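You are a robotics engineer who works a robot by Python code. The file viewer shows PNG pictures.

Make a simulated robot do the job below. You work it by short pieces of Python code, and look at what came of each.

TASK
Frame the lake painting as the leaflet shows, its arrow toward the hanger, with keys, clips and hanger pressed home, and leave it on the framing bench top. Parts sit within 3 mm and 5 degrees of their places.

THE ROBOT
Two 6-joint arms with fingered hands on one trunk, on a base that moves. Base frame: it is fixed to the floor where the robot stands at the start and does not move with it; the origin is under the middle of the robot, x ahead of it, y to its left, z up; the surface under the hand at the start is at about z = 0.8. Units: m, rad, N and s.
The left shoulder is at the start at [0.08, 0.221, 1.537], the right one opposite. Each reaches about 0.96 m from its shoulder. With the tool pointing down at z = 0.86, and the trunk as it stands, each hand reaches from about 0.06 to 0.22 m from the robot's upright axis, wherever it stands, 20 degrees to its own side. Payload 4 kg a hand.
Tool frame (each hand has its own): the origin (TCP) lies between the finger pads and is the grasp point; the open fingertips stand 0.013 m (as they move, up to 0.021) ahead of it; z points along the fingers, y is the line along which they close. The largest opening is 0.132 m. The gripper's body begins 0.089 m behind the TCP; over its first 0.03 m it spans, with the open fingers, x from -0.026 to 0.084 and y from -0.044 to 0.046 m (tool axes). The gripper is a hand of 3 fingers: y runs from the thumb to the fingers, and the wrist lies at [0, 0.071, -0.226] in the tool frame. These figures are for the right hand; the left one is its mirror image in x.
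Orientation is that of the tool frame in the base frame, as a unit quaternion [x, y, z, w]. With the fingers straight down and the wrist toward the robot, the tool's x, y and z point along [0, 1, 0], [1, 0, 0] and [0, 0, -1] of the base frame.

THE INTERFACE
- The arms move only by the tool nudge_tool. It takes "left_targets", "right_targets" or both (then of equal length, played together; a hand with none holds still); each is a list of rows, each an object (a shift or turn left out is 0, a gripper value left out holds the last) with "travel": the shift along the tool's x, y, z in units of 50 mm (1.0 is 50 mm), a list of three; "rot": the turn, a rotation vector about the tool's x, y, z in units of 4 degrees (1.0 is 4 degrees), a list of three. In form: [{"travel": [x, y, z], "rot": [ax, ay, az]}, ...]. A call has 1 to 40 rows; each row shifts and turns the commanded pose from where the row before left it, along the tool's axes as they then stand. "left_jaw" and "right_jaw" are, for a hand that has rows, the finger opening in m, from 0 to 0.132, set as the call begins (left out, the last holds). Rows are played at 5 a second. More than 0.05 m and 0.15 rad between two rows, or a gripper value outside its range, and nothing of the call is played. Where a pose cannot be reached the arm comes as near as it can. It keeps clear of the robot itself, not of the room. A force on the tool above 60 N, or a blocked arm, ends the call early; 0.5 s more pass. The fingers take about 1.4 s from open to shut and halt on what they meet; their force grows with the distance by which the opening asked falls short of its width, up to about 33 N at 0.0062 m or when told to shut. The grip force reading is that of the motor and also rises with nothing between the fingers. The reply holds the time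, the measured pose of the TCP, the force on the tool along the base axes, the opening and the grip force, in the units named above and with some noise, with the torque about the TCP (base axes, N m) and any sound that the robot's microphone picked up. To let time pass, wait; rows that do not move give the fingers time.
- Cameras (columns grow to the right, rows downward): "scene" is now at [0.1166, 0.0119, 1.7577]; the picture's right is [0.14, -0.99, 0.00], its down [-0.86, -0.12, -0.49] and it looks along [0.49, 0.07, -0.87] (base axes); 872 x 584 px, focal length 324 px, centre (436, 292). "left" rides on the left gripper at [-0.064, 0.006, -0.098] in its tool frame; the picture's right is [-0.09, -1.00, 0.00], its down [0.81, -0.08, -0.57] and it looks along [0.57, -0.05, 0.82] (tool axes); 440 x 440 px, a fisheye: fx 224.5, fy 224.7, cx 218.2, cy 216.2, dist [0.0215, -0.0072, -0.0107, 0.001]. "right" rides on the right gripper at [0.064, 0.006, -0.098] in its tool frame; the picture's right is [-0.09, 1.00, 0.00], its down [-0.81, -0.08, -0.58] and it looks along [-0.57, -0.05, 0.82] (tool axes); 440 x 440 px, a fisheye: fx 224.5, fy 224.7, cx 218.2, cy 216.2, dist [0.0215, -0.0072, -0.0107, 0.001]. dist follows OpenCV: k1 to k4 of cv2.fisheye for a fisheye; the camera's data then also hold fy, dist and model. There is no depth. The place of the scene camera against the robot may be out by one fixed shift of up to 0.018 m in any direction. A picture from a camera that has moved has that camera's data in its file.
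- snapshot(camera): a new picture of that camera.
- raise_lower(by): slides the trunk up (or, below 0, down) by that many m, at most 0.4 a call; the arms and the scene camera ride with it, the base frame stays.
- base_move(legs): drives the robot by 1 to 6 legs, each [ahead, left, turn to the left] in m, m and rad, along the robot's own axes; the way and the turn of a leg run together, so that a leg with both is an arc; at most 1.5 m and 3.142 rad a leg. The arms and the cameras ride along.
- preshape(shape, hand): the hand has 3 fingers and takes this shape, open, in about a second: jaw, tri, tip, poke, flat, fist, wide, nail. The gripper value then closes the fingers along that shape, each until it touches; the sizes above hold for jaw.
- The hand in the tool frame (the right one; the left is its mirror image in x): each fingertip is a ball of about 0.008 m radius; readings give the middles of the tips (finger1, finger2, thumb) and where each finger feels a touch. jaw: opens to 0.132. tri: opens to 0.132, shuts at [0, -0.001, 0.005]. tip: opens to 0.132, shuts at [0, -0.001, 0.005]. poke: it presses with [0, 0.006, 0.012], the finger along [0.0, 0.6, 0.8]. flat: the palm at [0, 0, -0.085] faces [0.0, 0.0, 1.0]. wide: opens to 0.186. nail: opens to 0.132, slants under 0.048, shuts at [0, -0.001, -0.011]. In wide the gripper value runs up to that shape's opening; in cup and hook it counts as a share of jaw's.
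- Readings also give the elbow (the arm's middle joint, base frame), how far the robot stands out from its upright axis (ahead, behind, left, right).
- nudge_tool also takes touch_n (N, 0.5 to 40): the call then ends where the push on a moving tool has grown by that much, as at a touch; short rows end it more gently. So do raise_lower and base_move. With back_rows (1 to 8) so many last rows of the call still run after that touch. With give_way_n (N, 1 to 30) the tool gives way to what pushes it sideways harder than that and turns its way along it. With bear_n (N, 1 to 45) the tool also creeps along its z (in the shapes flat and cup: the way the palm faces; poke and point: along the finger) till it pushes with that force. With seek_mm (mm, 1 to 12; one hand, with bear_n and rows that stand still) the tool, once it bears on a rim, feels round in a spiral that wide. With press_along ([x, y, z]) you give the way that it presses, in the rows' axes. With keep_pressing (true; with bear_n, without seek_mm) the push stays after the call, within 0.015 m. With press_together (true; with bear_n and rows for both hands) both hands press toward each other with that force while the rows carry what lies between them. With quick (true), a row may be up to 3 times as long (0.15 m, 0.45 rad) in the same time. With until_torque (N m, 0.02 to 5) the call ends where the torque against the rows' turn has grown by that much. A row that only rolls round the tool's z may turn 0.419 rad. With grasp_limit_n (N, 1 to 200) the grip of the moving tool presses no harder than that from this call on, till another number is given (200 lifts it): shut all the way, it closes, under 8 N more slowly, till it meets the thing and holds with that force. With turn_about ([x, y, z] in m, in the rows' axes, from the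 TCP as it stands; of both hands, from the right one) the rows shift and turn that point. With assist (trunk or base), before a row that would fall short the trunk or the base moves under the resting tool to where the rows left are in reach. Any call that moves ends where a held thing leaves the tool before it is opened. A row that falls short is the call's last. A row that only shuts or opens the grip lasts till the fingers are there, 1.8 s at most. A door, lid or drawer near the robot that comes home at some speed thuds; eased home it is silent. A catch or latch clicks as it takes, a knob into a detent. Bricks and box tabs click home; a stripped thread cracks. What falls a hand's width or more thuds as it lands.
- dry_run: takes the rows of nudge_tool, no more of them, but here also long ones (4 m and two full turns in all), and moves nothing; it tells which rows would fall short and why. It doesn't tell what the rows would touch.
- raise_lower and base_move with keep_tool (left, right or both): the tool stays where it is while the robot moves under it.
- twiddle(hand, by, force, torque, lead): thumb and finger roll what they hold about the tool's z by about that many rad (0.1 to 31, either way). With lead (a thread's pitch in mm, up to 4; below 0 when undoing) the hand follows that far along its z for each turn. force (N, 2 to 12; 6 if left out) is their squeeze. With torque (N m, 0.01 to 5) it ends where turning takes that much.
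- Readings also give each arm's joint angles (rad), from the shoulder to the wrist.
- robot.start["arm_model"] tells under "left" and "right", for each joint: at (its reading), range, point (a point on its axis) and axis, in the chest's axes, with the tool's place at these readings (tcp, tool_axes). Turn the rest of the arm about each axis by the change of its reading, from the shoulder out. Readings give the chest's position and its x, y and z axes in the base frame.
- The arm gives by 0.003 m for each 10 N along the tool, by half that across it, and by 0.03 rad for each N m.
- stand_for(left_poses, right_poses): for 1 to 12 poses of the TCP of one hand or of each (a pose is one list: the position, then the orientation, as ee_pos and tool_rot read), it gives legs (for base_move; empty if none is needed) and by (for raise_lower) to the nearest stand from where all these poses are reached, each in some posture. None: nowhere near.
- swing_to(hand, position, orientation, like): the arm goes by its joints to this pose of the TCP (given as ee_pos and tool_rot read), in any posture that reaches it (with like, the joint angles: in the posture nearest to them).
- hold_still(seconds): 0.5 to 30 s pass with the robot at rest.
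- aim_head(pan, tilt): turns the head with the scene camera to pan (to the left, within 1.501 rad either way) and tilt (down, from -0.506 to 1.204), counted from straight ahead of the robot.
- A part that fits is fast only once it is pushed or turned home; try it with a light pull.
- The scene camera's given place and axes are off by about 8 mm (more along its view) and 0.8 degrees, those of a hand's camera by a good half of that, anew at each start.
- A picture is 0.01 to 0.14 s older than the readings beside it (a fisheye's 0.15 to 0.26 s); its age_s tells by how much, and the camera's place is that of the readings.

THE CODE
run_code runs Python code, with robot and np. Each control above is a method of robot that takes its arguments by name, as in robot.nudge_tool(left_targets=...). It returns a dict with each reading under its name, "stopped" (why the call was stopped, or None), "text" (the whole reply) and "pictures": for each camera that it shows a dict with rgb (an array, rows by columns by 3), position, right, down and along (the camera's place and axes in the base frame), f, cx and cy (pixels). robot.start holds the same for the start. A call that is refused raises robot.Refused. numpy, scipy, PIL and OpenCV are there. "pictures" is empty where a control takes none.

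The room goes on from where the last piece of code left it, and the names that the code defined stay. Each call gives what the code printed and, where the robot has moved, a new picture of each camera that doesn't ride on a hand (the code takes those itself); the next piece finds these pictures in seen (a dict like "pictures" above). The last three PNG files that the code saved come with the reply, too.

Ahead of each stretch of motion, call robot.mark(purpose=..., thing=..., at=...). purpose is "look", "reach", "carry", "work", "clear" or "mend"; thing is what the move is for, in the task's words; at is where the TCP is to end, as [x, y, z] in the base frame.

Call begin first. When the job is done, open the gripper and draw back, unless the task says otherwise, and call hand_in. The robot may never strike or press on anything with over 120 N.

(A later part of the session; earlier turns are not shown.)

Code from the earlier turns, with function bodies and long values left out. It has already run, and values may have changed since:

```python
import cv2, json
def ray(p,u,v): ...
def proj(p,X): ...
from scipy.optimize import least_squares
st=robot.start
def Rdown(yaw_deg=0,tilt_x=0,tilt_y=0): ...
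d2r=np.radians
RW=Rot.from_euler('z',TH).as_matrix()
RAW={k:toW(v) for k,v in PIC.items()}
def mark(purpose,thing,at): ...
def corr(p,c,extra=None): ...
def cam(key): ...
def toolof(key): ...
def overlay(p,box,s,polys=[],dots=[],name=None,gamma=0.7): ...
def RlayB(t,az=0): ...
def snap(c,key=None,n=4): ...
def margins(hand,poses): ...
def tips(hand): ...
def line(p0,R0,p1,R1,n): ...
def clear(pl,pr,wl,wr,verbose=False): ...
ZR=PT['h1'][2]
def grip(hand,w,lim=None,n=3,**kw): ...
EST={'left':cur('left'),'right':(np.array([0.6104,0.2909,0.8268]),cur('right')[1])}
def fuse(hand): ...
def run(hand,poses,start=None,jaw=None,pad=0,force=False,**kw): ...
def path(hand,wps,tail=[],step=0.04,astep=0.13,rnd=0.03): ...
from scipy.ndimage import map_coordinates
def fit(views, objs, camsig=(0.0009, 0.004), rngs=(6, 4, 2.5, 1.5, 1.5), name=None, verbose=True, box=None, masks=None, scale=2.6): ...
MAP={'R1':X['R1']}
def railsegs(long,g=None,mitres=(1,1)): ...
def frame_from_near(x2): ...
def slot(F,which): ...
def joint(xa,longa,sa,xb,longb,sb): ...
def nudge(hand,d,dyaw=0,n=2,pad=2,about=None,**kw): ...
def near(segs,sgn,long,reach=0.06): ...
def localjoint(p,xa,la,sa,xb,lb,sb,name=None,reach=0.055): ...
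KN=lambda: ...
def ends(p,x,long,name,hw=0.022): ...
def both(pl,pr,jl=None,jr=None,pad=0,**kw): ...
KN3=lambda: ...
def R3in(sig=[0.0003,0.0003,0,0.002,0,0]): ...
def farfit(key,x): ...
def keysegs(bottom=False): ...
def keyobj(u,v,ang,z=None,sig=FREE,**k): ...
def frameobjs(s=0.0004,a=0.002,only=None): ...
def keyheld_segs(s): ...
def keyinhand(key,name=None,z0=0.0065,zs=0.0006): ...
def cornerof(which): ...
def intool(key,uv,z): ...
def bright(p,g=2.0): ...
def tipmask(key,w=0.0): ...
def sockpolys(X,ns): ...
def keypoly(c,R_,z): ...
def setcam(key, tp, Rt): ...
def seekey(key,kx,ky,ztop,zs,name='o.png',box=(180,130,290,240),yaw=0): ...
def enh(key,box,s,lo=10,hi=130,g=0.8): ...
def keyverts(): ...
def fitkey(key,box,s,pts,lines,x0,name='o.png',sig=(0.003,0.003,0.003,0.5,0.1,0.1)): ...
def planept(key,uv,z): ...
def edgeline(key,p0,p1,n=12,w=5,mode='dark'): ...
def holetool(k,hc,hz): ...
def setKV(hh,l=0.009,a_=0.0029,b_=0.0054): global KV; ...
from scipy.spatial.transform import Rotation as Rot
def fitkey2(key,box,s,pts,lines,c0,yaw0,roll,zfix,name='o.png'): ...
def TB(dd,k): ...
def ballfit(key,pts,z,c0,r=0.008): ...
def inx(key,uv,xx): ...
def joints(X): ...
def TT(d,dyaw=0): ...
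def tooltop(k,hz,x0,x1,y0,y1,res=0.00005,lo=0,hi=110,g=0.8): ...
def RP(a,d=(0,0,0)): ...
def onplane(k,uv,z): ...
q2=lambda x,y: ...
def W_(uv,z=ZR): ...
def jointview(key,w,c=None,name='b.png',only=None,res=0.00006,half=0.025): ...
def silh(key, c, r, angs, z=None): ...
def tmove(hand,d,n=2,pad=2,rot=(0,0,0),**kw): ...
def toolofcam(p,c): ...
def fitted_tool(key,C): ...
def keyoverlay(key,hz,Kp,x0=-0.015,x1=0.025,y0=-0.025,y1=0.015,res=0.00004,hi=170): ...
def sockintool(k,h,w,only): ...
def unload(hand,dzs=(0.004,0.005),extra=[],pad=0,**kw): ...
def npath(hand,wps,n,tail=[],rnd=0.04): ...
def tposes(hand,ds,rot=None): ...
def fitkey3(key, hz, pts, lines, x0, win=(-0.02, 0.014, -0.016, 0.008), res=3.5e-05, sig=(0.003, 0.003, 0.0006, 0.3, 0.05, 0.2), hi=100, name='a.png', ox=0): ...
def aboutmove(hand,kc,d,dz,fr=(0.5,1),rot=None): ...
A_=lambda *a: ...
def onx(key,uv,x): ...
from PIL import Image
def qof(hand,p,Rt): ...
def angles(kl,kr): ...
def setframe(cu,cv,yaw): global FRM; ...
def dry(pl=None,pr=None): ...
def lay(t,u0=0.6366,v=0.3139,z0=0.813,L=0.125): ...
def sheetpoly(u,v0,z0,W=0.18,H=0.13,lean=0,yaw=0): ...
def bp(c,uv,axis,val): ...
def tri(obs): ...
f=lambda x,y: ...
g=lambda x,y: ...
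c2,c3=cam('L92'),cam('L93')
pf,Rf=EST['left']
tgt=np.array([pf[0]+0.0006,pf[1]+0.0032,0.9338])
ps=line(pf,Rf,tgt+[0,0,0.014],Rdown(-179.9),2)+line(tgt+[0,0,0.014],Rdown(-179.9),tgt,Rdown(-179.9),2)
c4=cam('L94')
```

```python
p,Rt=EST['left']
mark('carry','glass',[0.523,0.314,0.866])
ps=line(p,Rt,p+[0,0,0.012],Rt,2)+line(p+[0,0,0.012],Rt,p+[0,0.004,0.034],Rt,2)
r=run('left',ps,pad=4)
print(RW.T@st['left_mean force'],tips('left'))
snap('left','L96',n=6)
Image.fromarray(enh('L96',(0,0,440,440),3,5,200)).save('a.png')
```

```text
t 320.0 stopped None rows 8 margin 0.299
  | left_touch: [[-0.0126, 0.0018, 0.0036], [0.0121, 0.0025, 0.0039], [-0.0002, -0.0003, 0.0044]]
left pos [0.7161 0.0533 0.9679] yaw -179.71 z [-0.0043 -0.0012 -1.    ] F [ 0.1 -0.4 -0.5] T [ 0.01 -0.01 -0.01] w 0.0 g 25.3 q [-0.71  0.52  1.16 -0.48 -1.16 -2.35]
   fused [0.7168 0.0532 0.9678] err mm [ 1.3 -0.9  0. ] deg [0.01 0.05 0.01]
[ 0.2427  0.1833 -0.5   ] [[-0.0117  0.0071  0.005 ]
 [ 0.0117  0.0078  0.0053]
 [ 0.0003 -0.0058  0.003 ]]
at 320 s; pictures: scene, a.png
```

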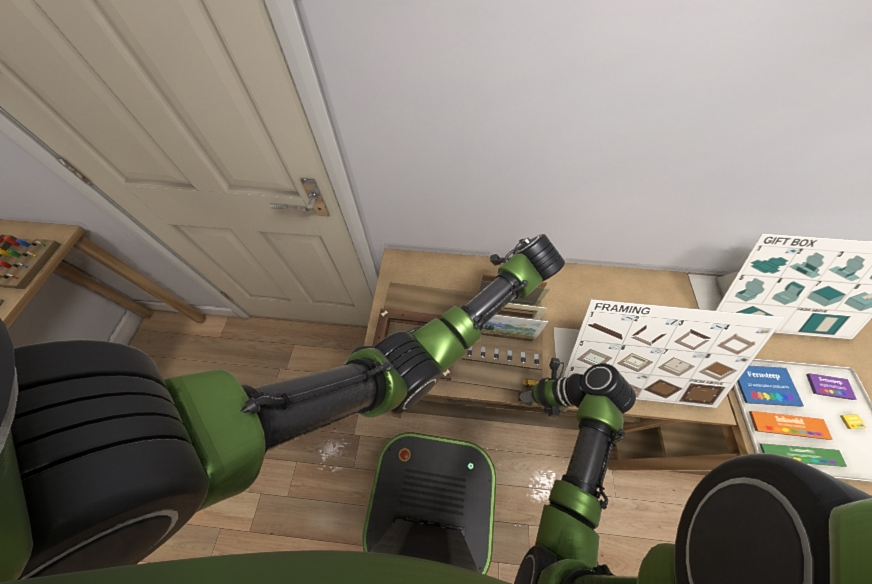

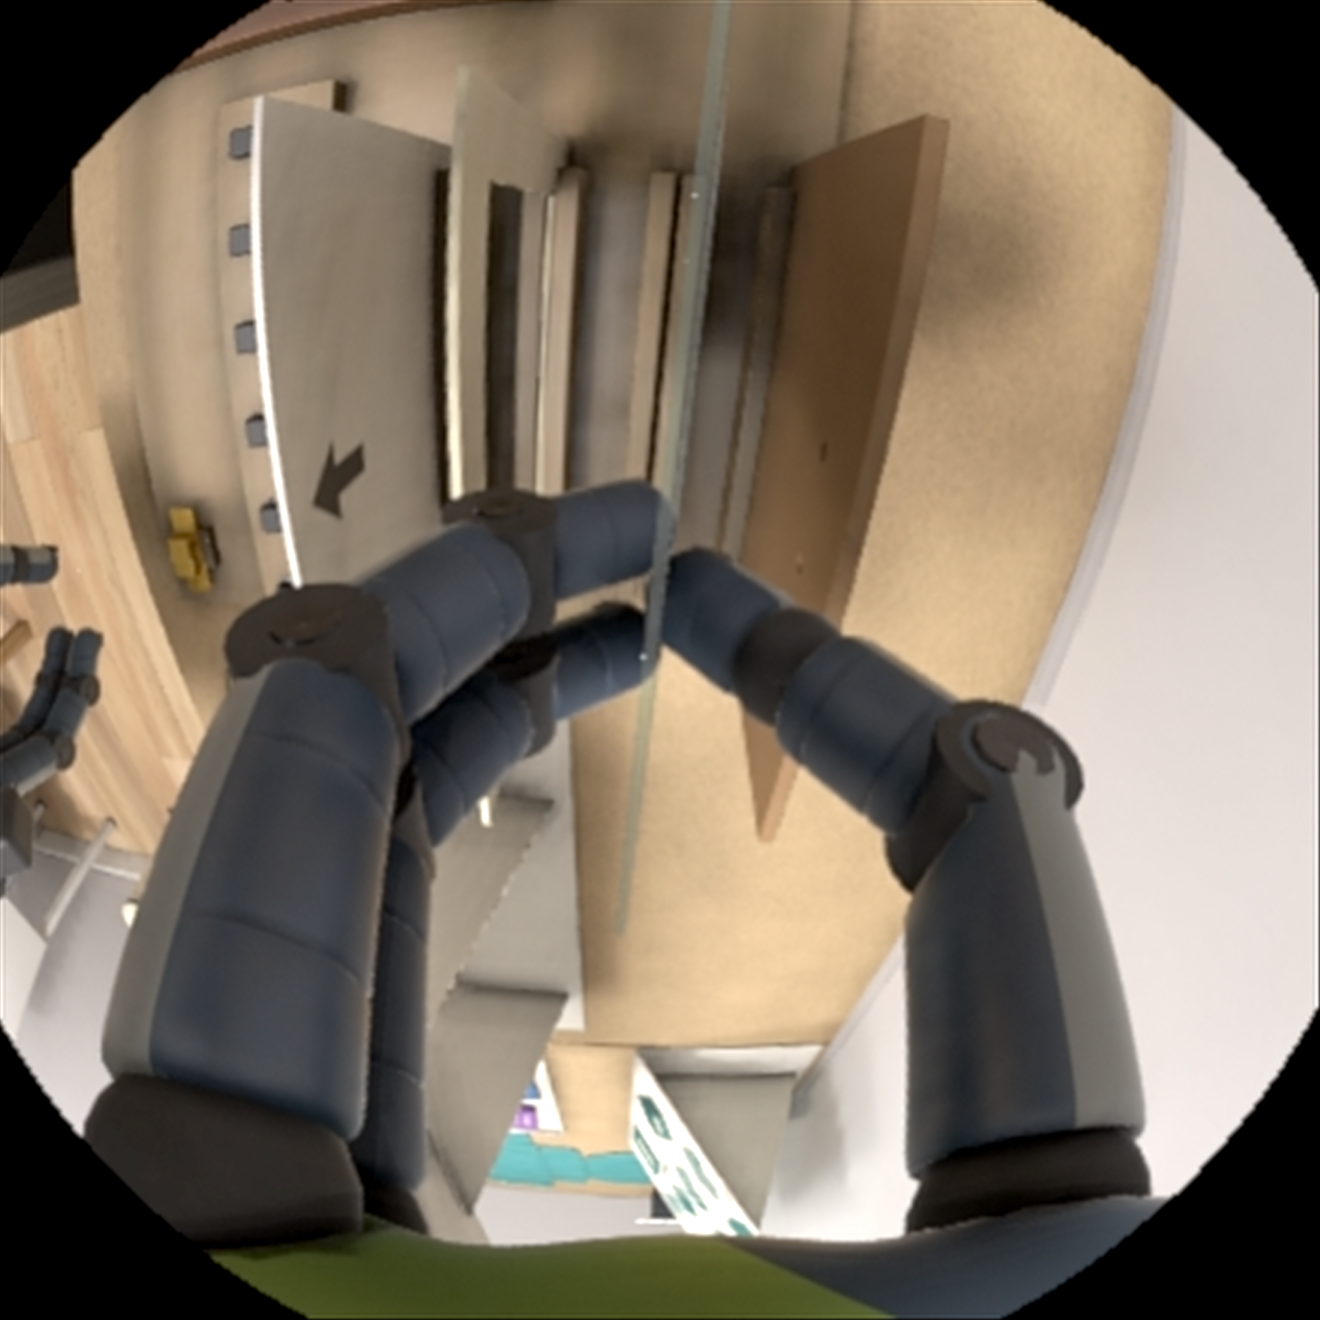

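```python
def Fw(a,b,z=0):  # frame coords (a ahead, b left) -> W
    c,s=np.cos(d2r(FRM[2])),np.sin(d2r(FRM[2])); return np.array([FRM[0]+c*a-s*b,FRM[1]+s*a+c*b,z])
def laypose(t,edge,az=None,far=(0,0,0.127),roll=0):
    az=FRM[2] if az is None else az
    Rt=Rot.from_euler('z',az,degrees=True).as_matrix()@Rot.from_euler('x',roll,degrees=True).as_matrix()@RlayB(t)
    return np.array(edge)-Rt@np.array(far),Rt
p,Rt=EST['left']
H=laypose(27,Fw(0.061,0.0,0.838))
wp=[(np.array([p[0],0.20,0.968]),Rdown(-179.8)),(np.array([p[0]-0.004,0.255,0.968]),RlayB(87)),(np.array([0.615,0.308,0.95]),RlayB(58,0.6)),H]
ps=path('left',wp,step=0.035,astep=0.10,rnd=0.02)
for a,R_ in ps:
    c=[a+R_@np.array(x) for x in([0.092,-0.006,0.127],[-0.092,-0.006,0.127],[0.092,0,-0.003])]
    print(a.round(3),'farR',c[0].round(3),'farL',c[1].round(3),'nearR',c[2].round(3))
print(margins('left',ps),dry(ps)); clear(ps,[EST['right']]*len(ps),0.003,0.028)
```

```text
[0.716 0.087 0.968] farR [ 0.722 -0.005  0.841] farL [0.721 0.179 0.841] nearR [ 0.716 -0.005  0.971]
[0.716 0.121 0.968] farR [0.722 0.029 0.841] farL [0.721 0.213 0.841] nearR [0.716 0.029 0.971]
[0.716 0.154 0.968] farR [0.722 0.062 0.841] farL [0.721 0.246 0.841] nearR [0.716 0.062 0.971]
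[0.716 0.187 0.968] farR [0.722 0.095 0.841] farL [0.721 0.279 0.841] nearR [0.716 0.095 0.971]
[0.714 0.221 0.968] farR [0.723 0.129 0.841] farL [0.723 0.313 0.841] nearR [0.714 0.129 0.971]
[0.71  0.251 0.968] farR [0.722 0.159 0.841] farL [0.722 0.343 0.841] nearR [0.71  0.159 0.971]
[0.694 0.265 0.965] farR [0.719 0.173 0.84 ] farL [0.718 0.357 0.84 ] nearR [0.694 0.173 0.968]
[0.676 0.275 0.961] farR [0.712 0.183 0.839] farL [0.712 0.367 0.839] nearR [0.675 0.183 0.964]
[0.658 0.285 0.958] farR [0.706 0.193 0.84 ] farL [0.705 0.377 0.84 ] nearR [0.657 0.193 0.961]
[0.639 0.295 0.955] farR [0.699 0.203 0.842] farL [0.697 0.387 0.842] nearR [0.639 0.203 0.957]
[0.621 0.304 0.951] farR [0.691 0.213 0.844] farL [0.689 0.397 0.844] nearR [0.62  0.212 0.954]
[0.604 0.309 0.944] farR [0.684 0.218 0.844] farL [0.681 0.402 0.844] nearR [0.603 0.217 0.946]
[0.587 0.309 0.934] farR [0.676 0.219 0.842] farL [0.673 0.403 0.842] nearR [0.586 0.217 0.936]
[0.57  0.31  0.924] farR [0.667 0.22  0.841] farL [0.665 0.404 0.842] nearR [0.569 0.218 0.926]
[0.553 0.311 0.915] farR [0.658 0.221 0.841] farL [0.655 0.405 0.842] nearR [0.552 0.219 0.917]
[0.535 0.312 0.905] farR [0.648 0.222 0.842] farL [0.644 0.406 0.842] nearR [0.535 0.22  0.907]
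[0.518 0.313 0.896] farR [0.636 0.223 0.843] farL [0.632 0.407 0.843] nearR [0.518 0.221 0.897]
(0.281, 0.36) every row is in reach
clear: arms 0.152 sheetsL 0.014 sheetsR 0.095 leaflet 0.071 lowL 0.860 lowR 0.850
at 320 s; pictures: scene
```

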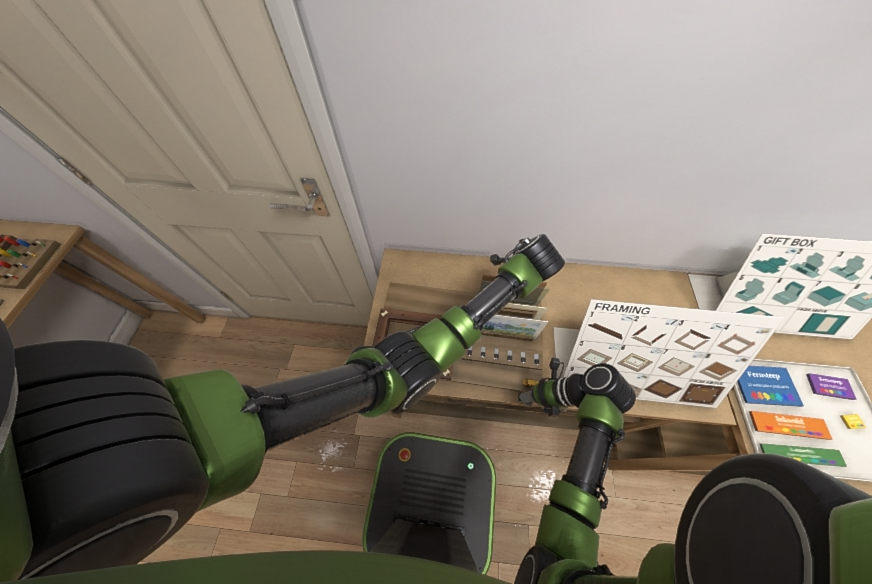

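```python
ps=path('left',wp,step=0.035,astep=0.08,rnd=0.02)
r=run('left',ps,pad=4)
print(RW.T@st['left_mean force'],tips('left'))
snap('left','L97',n=8); snap('scene','S38',n=8)
Image.fromarray(enh('L97',(0,0,440,440),3,5,200)).save('a.png')
Image.fromarray(enh('S38',(350,280,500,410),8,5,220)).save('b.png')
```

```text
t 324.7 stopped None rows 23 margin 0.281
  | left_touch: [[-0.0124, 0.0021, 0.0047], [0.0117, 0.0016, 0.0042], [-0.0004, -0.0008, 0.0032]]
left pos [0.5191 0.3139 0.8942] yaw -179.27 z [ 0.8923  0.0141 -0.4513] F [ 0.1 -0.4  0. ] T [ 0.04  0.03 -0.01] w 0.0 g 25.0 q [-1.02 -0.47  1.48 -2.07 -1.27 -0.86]
   fused [0.5202 0.3146 0.8949] err mm [ 1.7  1.7 -0.8] deg [ 0.05 -0.1  -0.37]
[-0.4171  0.31   -0.41  ] [[-0.0117  0.0071  0.005 ]
 [ 0.0117  0.0078  0.0053]
 [ 0.0003 -0.0058  0.003 ]]
at 325 s; pictures: scene, a.png, b.png
```

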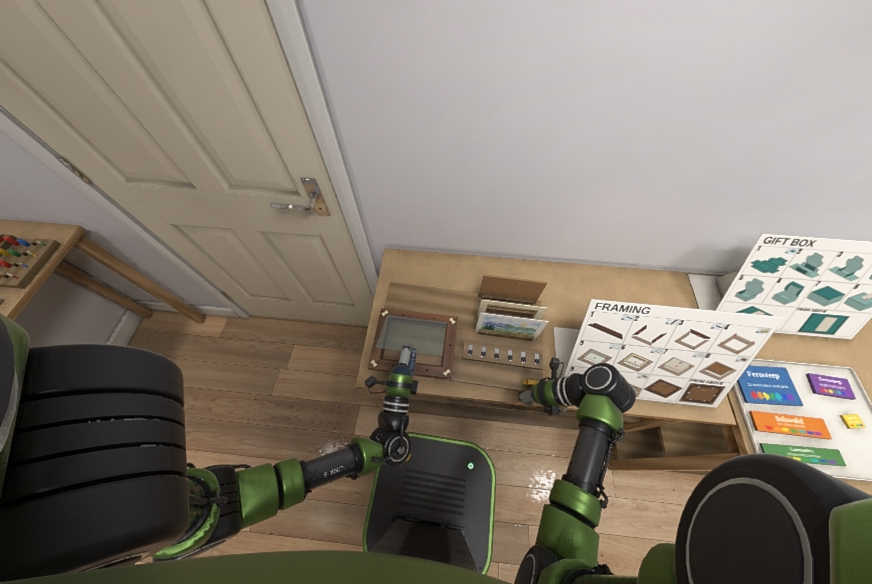

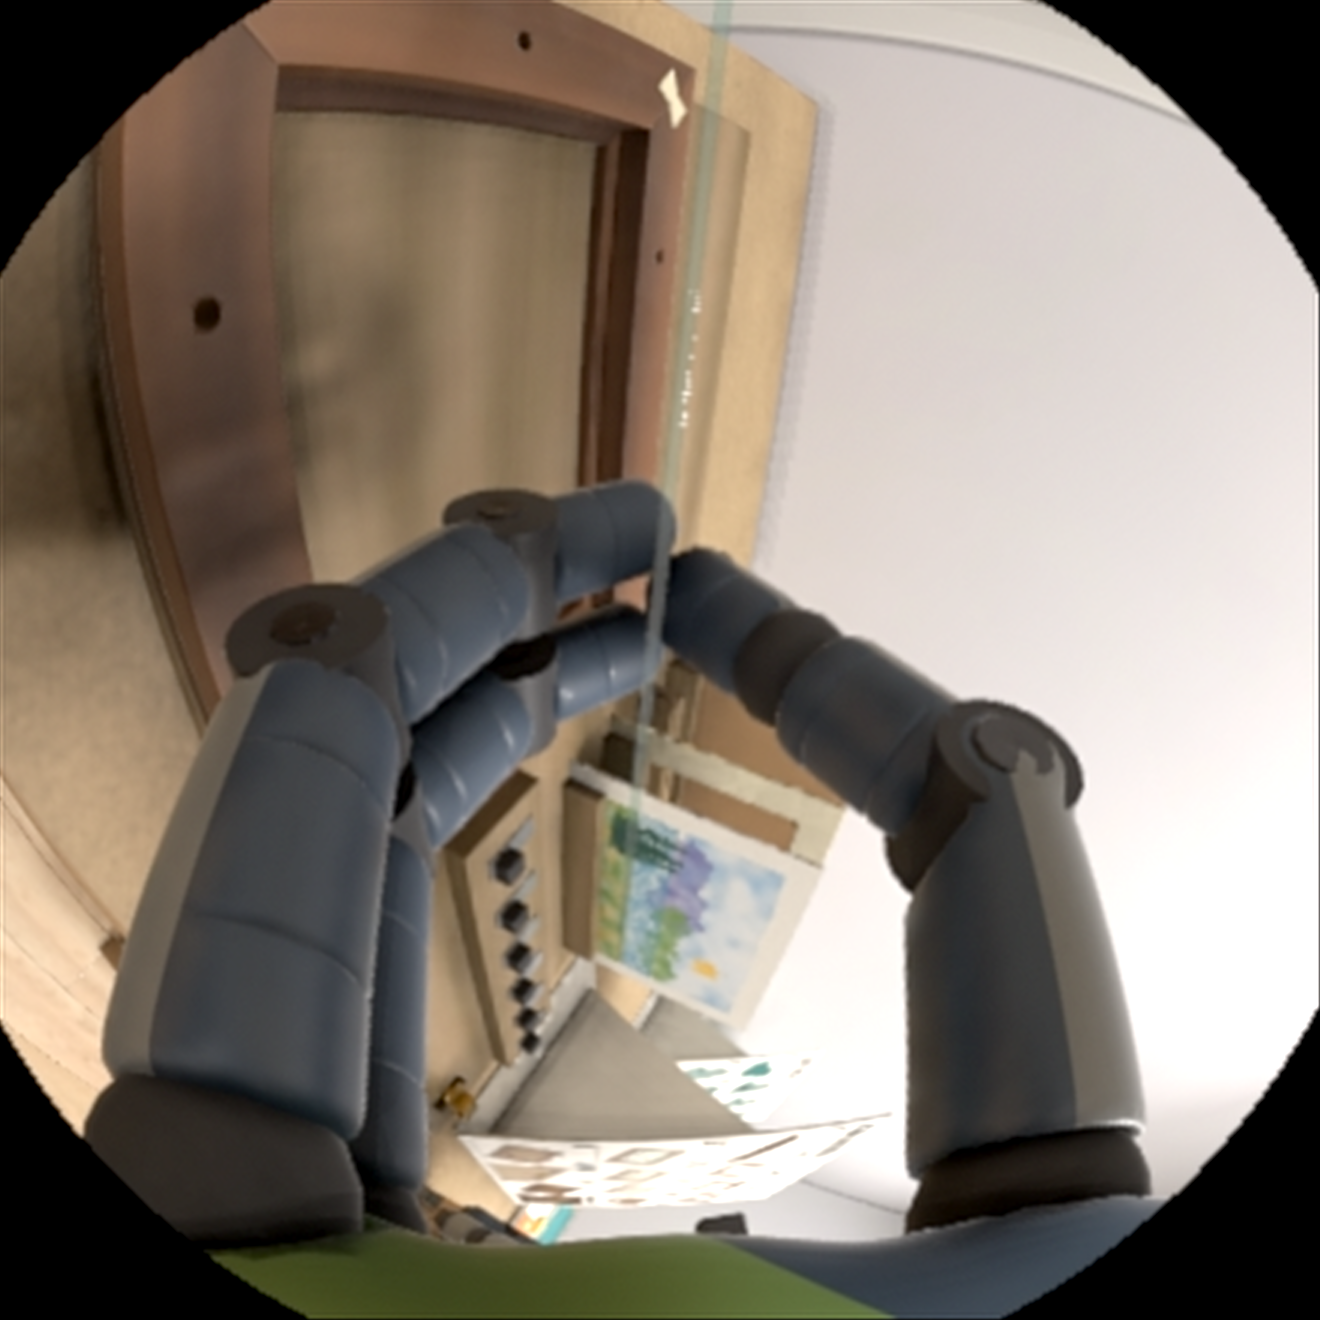

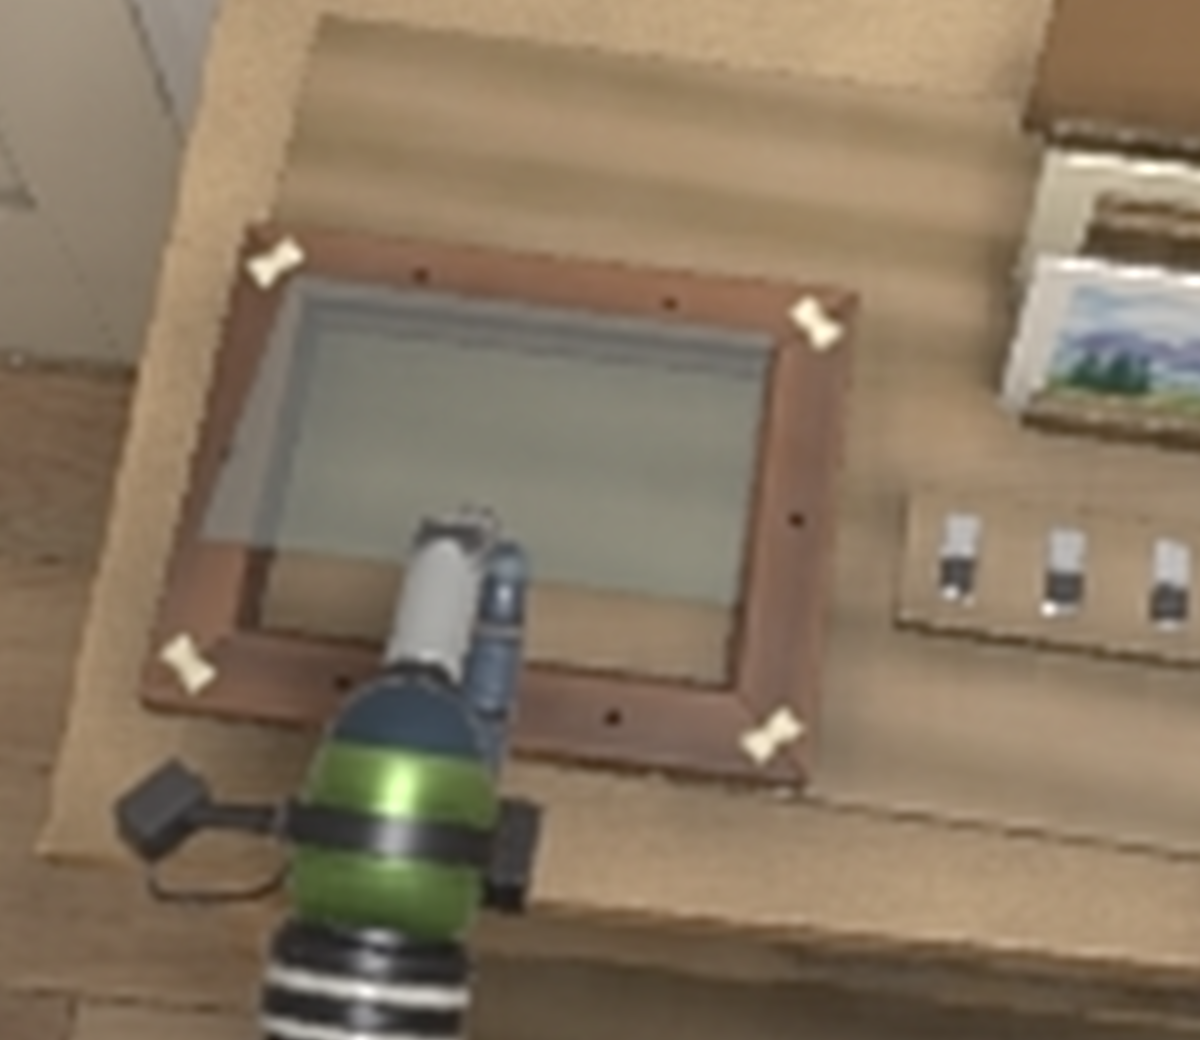

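```python
a=RAW['S38']['rgb'].astype(float); b=RAW['S37']['rgb'].astype(float)
print(RAW['S38']['position'],RAW['S37']['position'])
D=(a-b)[280:410,350:500]
Image.fromarray(cv2.resize(np.clip(128+D*3,0,255).astype(np.uint8),None,fx=8,fy=8,interpolation=cv2.INTER_CUBIC)).save('a.png')
```

```text
[0.248  0.2129 1.7231] [0.2496 0.2118 1.723 ]
at 325 s; pictures: a.png
```

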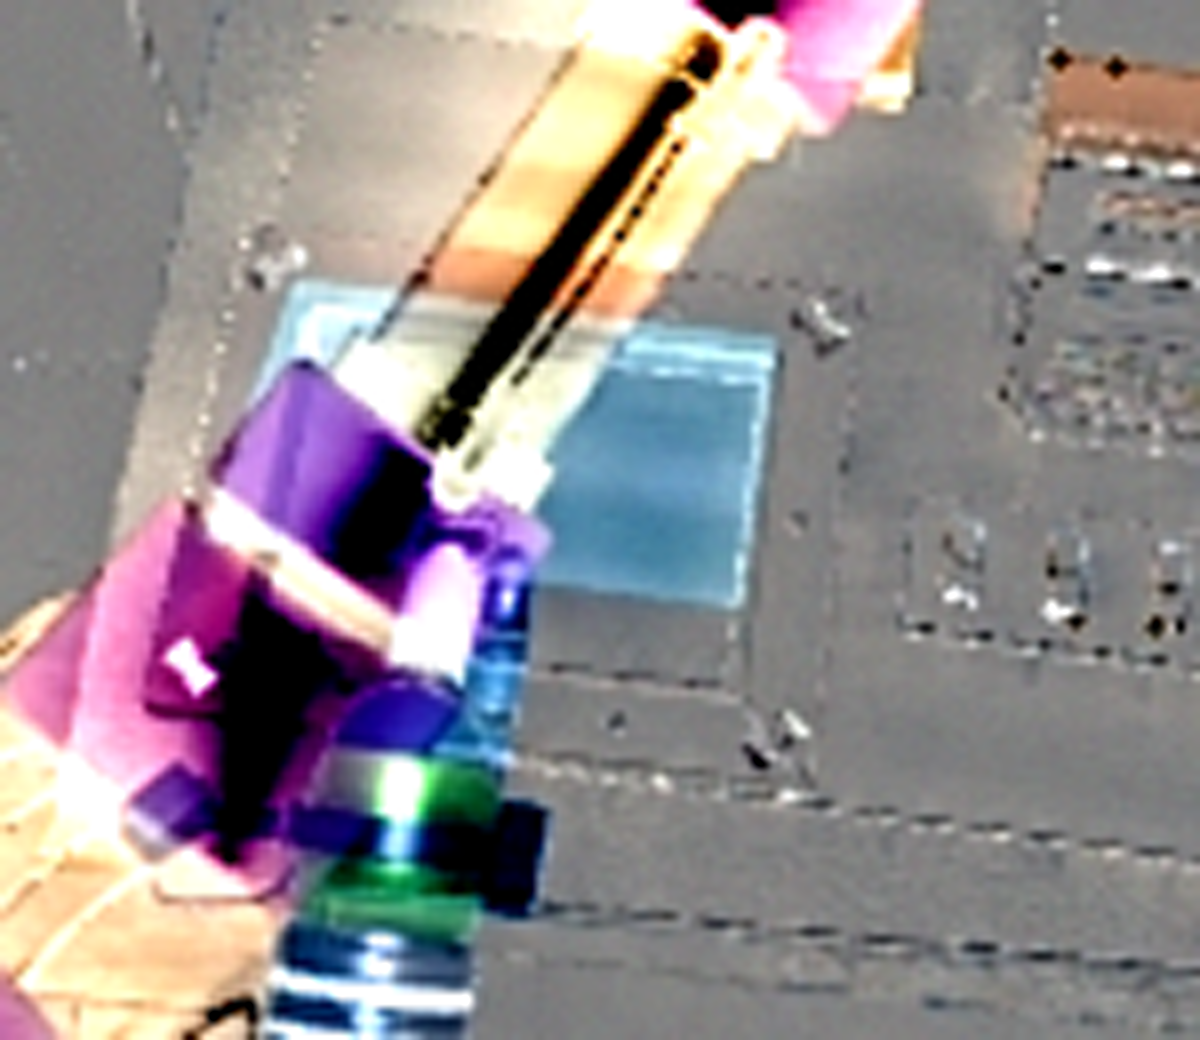

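```python
KEYS={w:None for w in('NL','NR','FR','FL')}
for w in KEYS:
    a_,la,sa,b_,lb,sb=cornerof(w); KEYS[w]=joint(MAP[a_],la,sa,MAP[b_],lb,sb)['c']
c_,s_=np.cos(d2r(FRM[2])),np.sin(d2r(FRM[2]))
toF=lambda P:(np.array(P)[...,:2]-FRM[:2])@np.array([[np.cos(d2r(FRM[2])),-np.sin(d2r(FRM[2]))],[np.sin(d2r(FRM[2])),np.cos(d2r(FRM[2]))]])
print({w:toF(KEYS[w]).round(5) for w in KEYS})
print([ (k,np.round(a,4),np.round(b,4)) for k,a,b in railsegs(1,mitres=(0,0)) if k!='hole'][:6]); print(np.mean([a for k,a,b in railsegs(1) if k=='hole' and a[1]>0],0))
def blob(img,uv,r,sign):
    g=img.astype(float).mean(2); uv=np.array(uv,float)
    for it in range(4):
        x0,y0=np.round(uv).astype(int); R_=int(np.ceil(r))+2; ys,xs=np.mgrid[y0-R_:y0+R_+1,x0-R_:x0+R_+1]; d=np.hypot(xs-uv[0],ys-uv[1]); t=g[ys,xs]
        bg=np.median(t[(d>r-0.8)&(d<r+0.5)]); w=np.clip(sign*(t-bg),0,None); w=np.clip(w-0.15*w[d<r].max(),0,None)*np.clip(r+0.5-d,0,1)
        uv=np.array([(w*xs).sum(),(w*ys).sum()])/w.sum()
    return uv
s=cam('S38')
guess={'FL':(273,260),'FR':(815,322),'NR':(772,735),'NL':(186,663)}
for w in guess: print(w,blob(s['rgb'],(350+guess[w][0]/8,280+guess[w][1]/8),4.5,1),proj(s,np.r_[KEYS[w][:2],ZR]))
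```

```text
{'NL': array([-0.079,  0.104]), 'NR': array([-0.079, -0.104]), 'FR': array([ 0.079, -0.104]), 'FL': array([0.079, 0.104])}
[('outer', array([ 0.0137, -0.1158]), array([0.0137, 0.1158])), ('inner', array([-0.0137, -0.0888]), array([-0.0137,  0.0888])), ('sock-1', array([ 0.0028, -0.1055]), array([ 0.0083, -0.1024])), ('sock-1', array([ 0.0085, -0.1005]), array([ 0.0025, -0.0945])), ('sock-1', array([ 0.0007, -0.0948]), array([-0.0025, -0.1002])), ('sock1', array([0.0028, 0.1055]), array([0.0083, 0.1024]))]
[-0.      0.0483]
FL [384.4465 312.706 ] [386.7368 316.897 ]
FR [451.8438 320.2812] [454.4177 324.021 ]
NR [446.4092 371.8448] [449.5274 375.741 ]
NL [373.4688 362.8558] [376.1582 367.3475]
at 325 s; pictures: none, as the robot has not moved
```

```python
KF={'NL':(-0.0790,0.1040),'NR':(-0.0790,-0.1040),'FR':(0.0790,-0.1040),'FL':(0.0790,0.1040)}
HF={'N1':(-0.080,0.0483),'N2':(-0.080,-0.0483),'F1':(0.080,0.0483),'F2':(0.080,-0.0483),'L':(0,0.105),'R':(0,-0.105)}
SX=np.zeros(6)
def scenecal(key,keys=KF,holes=('N2','F1','F2','R'),init=None,verbose=True):
    s=cam(key); z0=SX.copy(); c0=corr(s,np.zeros(6),z0)
    P=[Fw(*KF[w],ZR) for w in keys]+[Fw(*HF[h],ZR) for h in holes]
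    sh=np.zeros(2) if init is None else np.array(init)
    U=np.array([blob(s['rgb'],proj(c0,p)+sh,4.5 if i<len(keys) else 2.2,1 if i<len(keys) else -1) for i,p in enumerate(P)]); P=np.array(P)
    w=np.r_[[1/0.08]*len(keys),[1/0.2]*len(holes)][:,None]
    f=lambda z:np.r_[((proj(corr(s,np.zeros(6),z),P)-U)*w).ravel(),z[:3]/0.008,z[3:]/0.014]
    z=least_squares(f,z0,x_scale=1e-3).x; c=corr(s,np.zeros(6),z)
    if verbose: print('scene corr mm',(z[:3]*1e3).round(1),'deg',np.degrees(z[3:]).round(2),'res px',(proj(c,P)-U).round(2).tolist())
    return c,z
sc,z=scenecal('S38',init=(-2.6,-4.1)); SX=z
def edgepts(img,a,b,n,rng=2.5):
    a=np.array(a,float); b=np.array(b,float); t=(b-a)/np.linalg.norm(b-a); nr=np.array([-t[1],t[0]]); s=np.arange(-rng,rng+0.01,0.1); out=[]
    for f_ in np.linspace(0,1,n):
        c=a+(b-a)*f_; pts=c+s[:,None,None]*nr+np.linspace(-1.5,1.5,7)[None,:,None]*t
        pr_=map_coordinates(img,[pts[...,1],pts[...,0]],order=3).mean(1); G=np.abs(pr_[10:]-pr_[:-10]); i=G.argmax(); w=np.clip(G-0.6*G[i],0,None)*(np.abs(np.arange(len(G))-i)<12)
        out.append(c+nr*(w*s[5:-5]).sum()/w.sum())
    return np.array(out)
A=RAW['S38']['rgb'].astype(float); B=RAW['S37']['rgb'].astype(float)
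blue=A[...,2]-0.6*A[...,0]; 
# tint fraction: glass blends toward a pale blue-green
k=lambda x,y:(350+x/8-0.44,280+y/8-0.44)
Dm=(A-B)[...,2]-0.5*(A-B)[...,0]
EP={'left':edgepts(blue,k(283,305),k(208,515),8),'far':np.r_[edgepts(blue,k(320,280),k(740,333),12)],'right':edgepts(Dm,k(774,360),k(741,585),8),'near':np.r_[edgepts(Dm,k(560,583),k(715,602),5),edgepts(blue,k(290,548),k(390,560),4)]}
Image.fromarray(overlay(sc,(350,280,500,410),8,polys=[proj(sc,np.array([Fw(a,b,ZR) for a,b in[(0.0663,0.0913),(0.0663,-0.0913),(-0.0663,-0.0913),(-0.0663,0.0913)]]))],dots=list(EP.values()))).save('a.png')
# left camera: glass plane
Xl,cl,E=fit('L97',frameobjs(0.00001,0.00001,only=('R2','R3','R4')),camsig=(0.002,0.006),name='b.png',box=(0,0,300,260),scale=4)
```

```text
scene corr mm [ 2.7 -5.8  2.1] deg [-0.37  0.78  0.37] res px [[-0.02, 0.02], [-0.01, -0.08], [0.03, 0.06], [-0.02, 0.0], [0.09, 0.06], [-0.09, -0.1], [0.07, -0.03], [0.02, 0.11]]
 cam L97 d mm [-1.82 -0.07 -2.69] deg [-0.39 -0.46 -0.13]
  R2 [0.4906 0.3122 0.8238] yaw 181.20  n 68 mad 0.28
  R3 [0.5684 0.4189 0.8238] yaw 91.20  n 104 mad 0.11
  R4 [0.6506 0.3156 0.8238] yaw 1.20  n 145 mad 0.19
at 325 s; pictures: a.png, b.png
```

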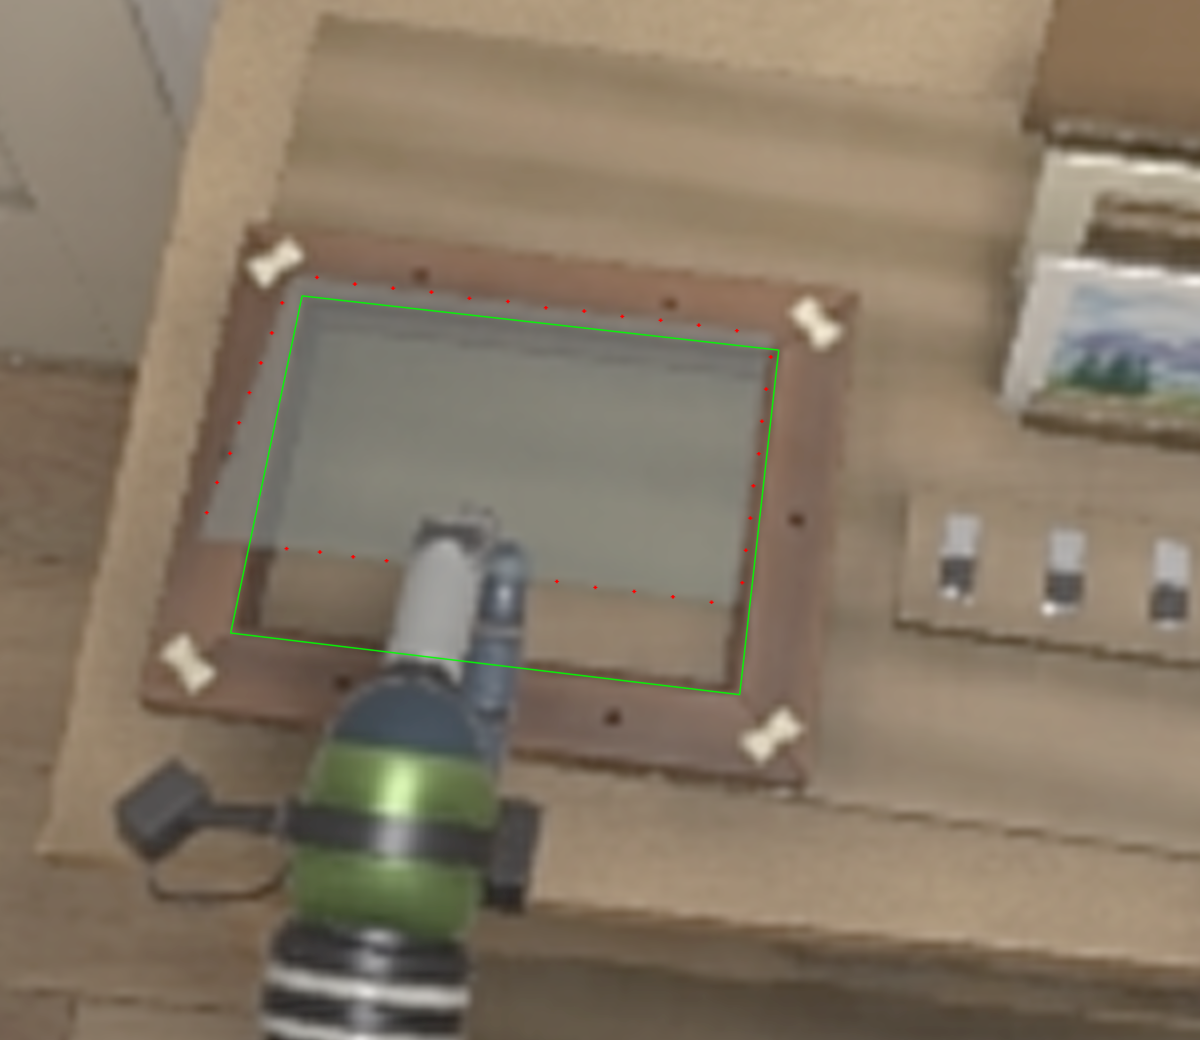

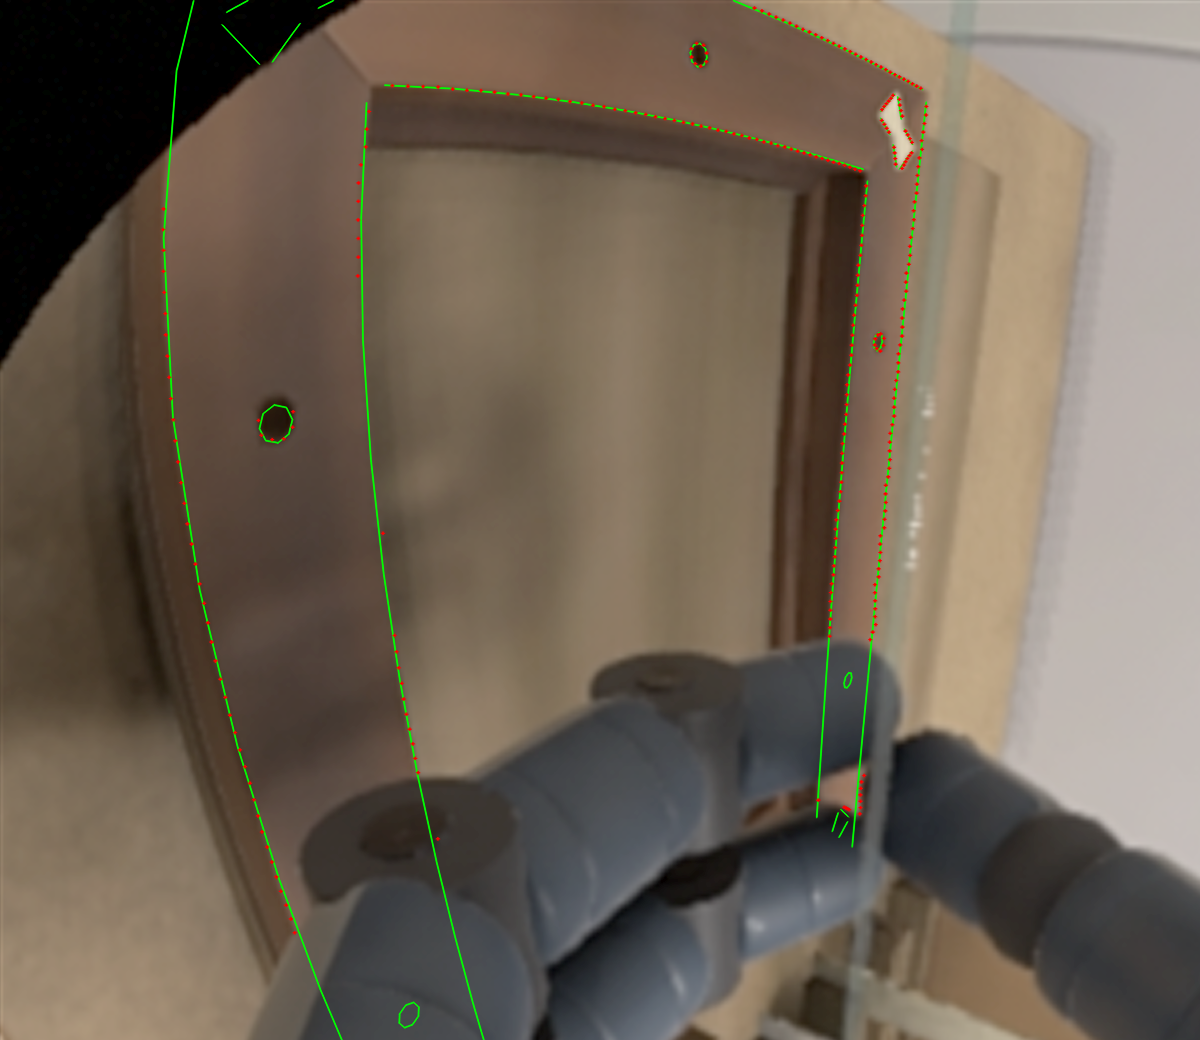

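```python
c=cl['L97']
pts=[(962,10),(938,250),(897,640),(855,1020)]
ds=np.array([ray(c,x/4,y/4) for x,y in pts]); nrm=np.linalg.svd(ds)[2][-1]; nrm*=np.sign(nrm[2]); print('normal',nrm,'tilt',np.degrees(np.arccos(nrm[2])),'res',ds@nrm)
tp,Rt=fitted_tool('L97',cl) if False else toolof('L97'); print('tool',tp,'plane offset at TCP mm',((c['position']-tp)@nrm)*1e3)
def onpl(cm,uv,p0,n): d=ray(cm,*uv); return cm['position']+d*((p0-cm['position'])@n)/(d@n)
for e,U in EP.items():
    P=np.array([onpl(sc,uv,c['position'],nrm) for uv in U]); F=toF(P)
    print(e); print(np.c_[F*1e3,P[:,2]*1e3].round(1).T)
```

```text
normal [0.3938 0.0116 0.9191] tilt 23.199454762070303 res [-0.0009  0.0005  0.001  -0.0009]
tool [0.5212 0.3152 0.8955] plane offset at TCP mm -2.2708757610509305
left
[[ 51.6  36.6  22.    7.9  -6.  -19.7 -32.6 -45.4]
 [ 92.6  92.6  92.8  93.2  93.2  92.7  93.7  93.6]
 [849.5 855.9 862.1 868.2 874.1 880.  885.5 891. ]]
far
[[ 66.   64.8  64.9  65.1  64.1  64.7  63.7  64.2  63.6  63.8  63.5  62.9]
 [ 83.1  68.4  54.   39.5  25.   10.6  -3.8 -18.2 -32.5 -46.8 -61.1 -75.3]
 [843.3 843.9 843.9 843.9 844.3 844.1 844.6 844.5 844.8 844.7 844.9 845.2]]
right
[[ 52.   36.5  21.4   6.7  -7.6 -21.5 -35.1 -48.3]
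 [-89.  -88.7 -88.6 -88.9 -88.4 -88.7 -88.5 -88.6]
 [850.  856.6 863.1 869.4 875.5 881.5 887.3 892.9]]
near
[[-56.5 -57.  -56.8 -57.1 -57.5 -56.1 -55.9 -56.2 -56.2]
 [-27.6 -40.6 -53.6 -66.5 -79.4  63.5  52.2  40.9  29.6]
 [896.2 896.5 896.4 896.6 896.8 895.7 895.7 895.8 895.9]]
at 325 s; pictures: none, as the robot has not moved
```

```python
# blend model from interior pixels
ys,xs=np.mgrid[0:584,0:872]
inside=np.zeros((584,872),np.uint8); cv2.fillPoly(inside,[np.array([k(660,345),k(755,355),k(722,580),k(570,565),k(600,400)]).round().astype(np.int32)],1); inside=inside>0
for ch in range(3):
    a_,b_=A[inside][:,ch],B[inside][:,ch]; print(np.polyfit(b_,a_,1).round(3),np.std(a_-np.polyval(np.polyfit(b_,a_,1),b_)).round(2))
co=[np.polyfit(B[inside][:,ch],A[inside][:,ch],1) for ch in range(3)]
Full=np.stack([np.polyval(co[ch],B[...,ch]) for ch in range(3)],-1)
Mcov=((A-B)*(Full-B)).sum(2)/((Full-B)**2).sum(2)
np.set_printoptions(linewidth=200)
out=[]
for y in range(326,353,2):
    x=int(round(np.interp(y,EP['right'][:,1],EP['right'][:,0]))); row=Mcov[y,x-3:x+4]; e=x-3-0.5+row.sum(); out.append((e,y)); print(y,x,row.round(2),round(e,2),round(np.interp(y,EP['right'][:,1],EP['right'][:,0]),2))
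P=np.array([onpl(sc,uv,c['position'],nrm) for uv in out]); print((toF(P)*1e3).round(1).T)
Image.fromarray(enh('L97',(180,20,250,130),11,10,160)).save('a.png')
```

```text
[ 0.437 52.68 ] 1.82
[ 0.453 58.164] 1.73
[ 0.385 60.946] 1.33
326 446 [ 0.93  1.02  1.02  0.29 -0.2   0.09  0.07] 445.72 446.09
328 446 [ 0.87  0.98  1.08  0.26 -0.16  0.07  0.07] 445.66 445.8
330 446 [0.97 1.1  0.95 0.09 0.   0.03 0.05] 445.68 445.53
332 445 [ 0.98  1.03  1.14  0.74 -0.    0.1   0.01] 445.5 445.26
334 445 [ 1.02  1.    1.1   0.38 -0.14  0.09  0.08] 445.04 445.05
336 445 [ 1.01  1.    1.12  0.29 -0.13 -0.01  0.05] 444.84 444.85
338 445 [ 1.09  1.16  0.84  0.05 -0.12  0.05  0.08] 444.65 444.56
340 444 [1.04 1.12 1.14 0.67 0.01 0.07 0.01] 444.56 444.23
342 444 [ 1.07  1.1   1.18  0.29 -0.18  0.05  0.02] 444.04 443.99
344 444 [ 1.08  1.11  1.12  0.24 -0.26 -0.01  0.01] 443.78 443.8
346 444 [ 1.    1.16  0.9   0.11 -0.19  0.04 -0.  ] 443.52 443.55
348 443 [ 1.    0.97  0.98  0.43  0.   -0.06  0.  ] 442.83 443.27
350 443 [ 1.04  1.04  1.4   0.41 -0.09  0.    0.02] 443.31 443.03
352 443 [ 1.05  1.07  0.9   0.06 -0.28  0.04  0.01] 442.36 442.81
[[ 46.2  38.6  31.2  23.7  16.3   9.    1.9  -5.2 -12.2 -19.1 -25.9 -32.8 -39.2 -46. ]
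 [-87.8 -88.4 -89.1 -89.3 -88.7 -88.8 -89.  -89.4 -88.6 -88.6 -88.5 -87.4 -89.3 -87.4]]
at 325 s; pictures: a.png
```

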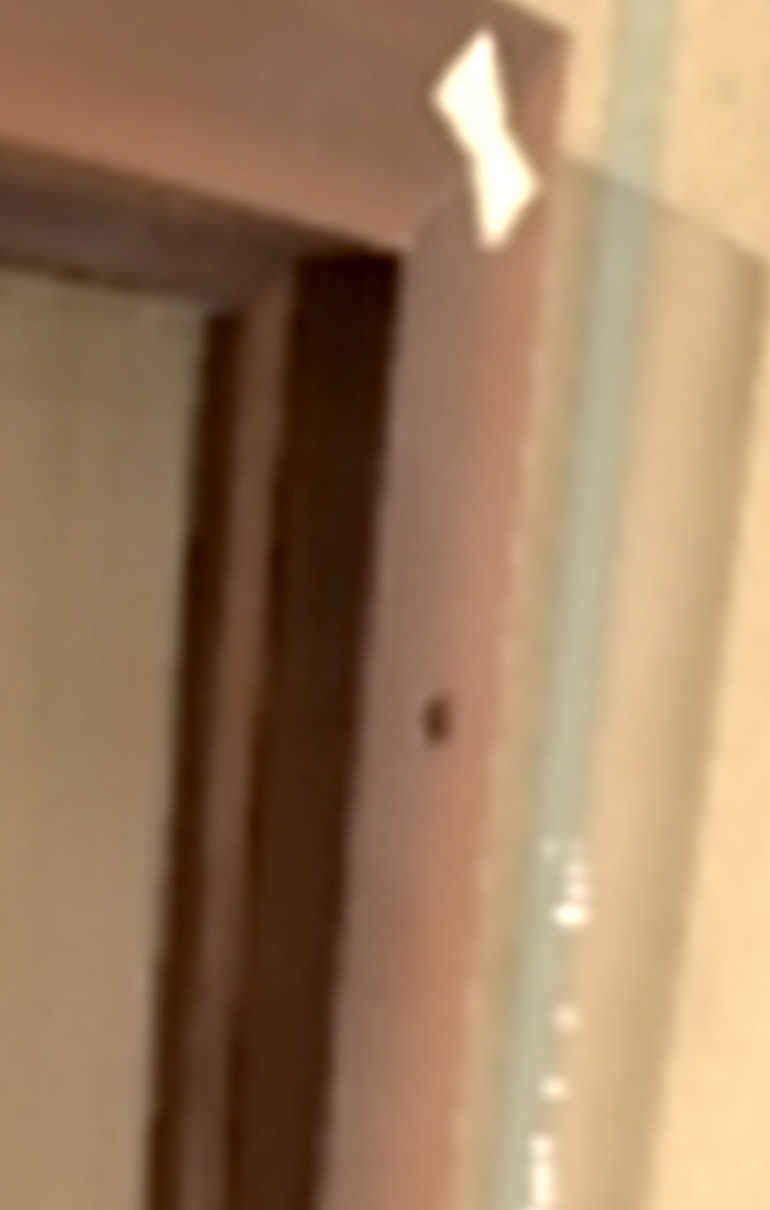

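```python
def onwall(cm,uv,a):
    n=np.array([np.cos(d2r(FRM[2])),np.sin(d2r(FRM[2])),0]); P=onpl(cm,uv,Fw(a,0,0),n); return np.r_[toF(P),P[2]]
yy=20+700/11
print(onwall(c,(180+362/11,yy),0.0663),onwall(c,(180+255/11,yy),0.0663)); zl=onwall(c,(180+255/11,yy),0.0663)[2]
print(toF(bp(c,(180+205/11,yy),2,zl)),toF(bp(c,(180+168/11,yy),2,0.806)))
def rigid(hand,piv,rotvec_deg,d,fr):
    p,Rt=EST[hand]; out=[]
    for f_ in fr:
        fa,fb=(f_,f_) if np.isscalar(f_) else f_
        D=Rot.from_rotvec(np.radians(np.array(rotvec_deg))*fa).as_matrix()
        out.append((piv+D@(p-piv)+np.array([d[0]*fa,d[1]*fa,d[2]*fb]),D@Rt))
    return out
dF=lambda a,b,z:Fw(a,b,z)-Fw(0,0,0)
piv=Fw(0.0637,0.0019,0.8445)
ps=rigid('left',piv,nrm*0.6,dF(0,-0.0019,-0.0165),[(0.6,0.35),(1,0.7),(1,1)])
mark('carry','glass',ps[-1][0]+[0.002,0,-0.014])
r=run('left',ps,pad=3)
snap('left','L98',n=8); snap('scene','S39',n=10)
Image.fromarray(enh('L98',(0,0,300,300),4,5,200)).save('a.png')
Image.fromarray(enh('S39',(360,295,470,385),11,5,220)).save('b.png')
```

```text
[0.0663 0.05   0.8235] [0.0663 0.0491 0.8129]
[0.0578 0.0492] [0.0628 0.0487]
t 326.0 stopped None rows 6 margin 0.605
  | left_touch: [[-0.0126, 0.0025, 0.0035], [0.0123, 0.0018, 0.0037], [0.0001, 0.0001, 0.0042]]
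left pos [0.5189 0.3113 0.8781] yaw -178.91 z [ 0.8944  0.0206 -0.4467] F [ 0.3 -0.3  0.3] T [-0.01  0.03  0.01] w 0.0 g 25.3 q [-1.04 -0.43  1.38 -2.07 -1.32 -0.83]
   fused [0.5198 0.3114 0.8782] err mm [ 0.1  0.6 -0.4] deg [-0.19 -0.36 -0.06]
at 326 s; pictures: scene, a.png, b.png
```

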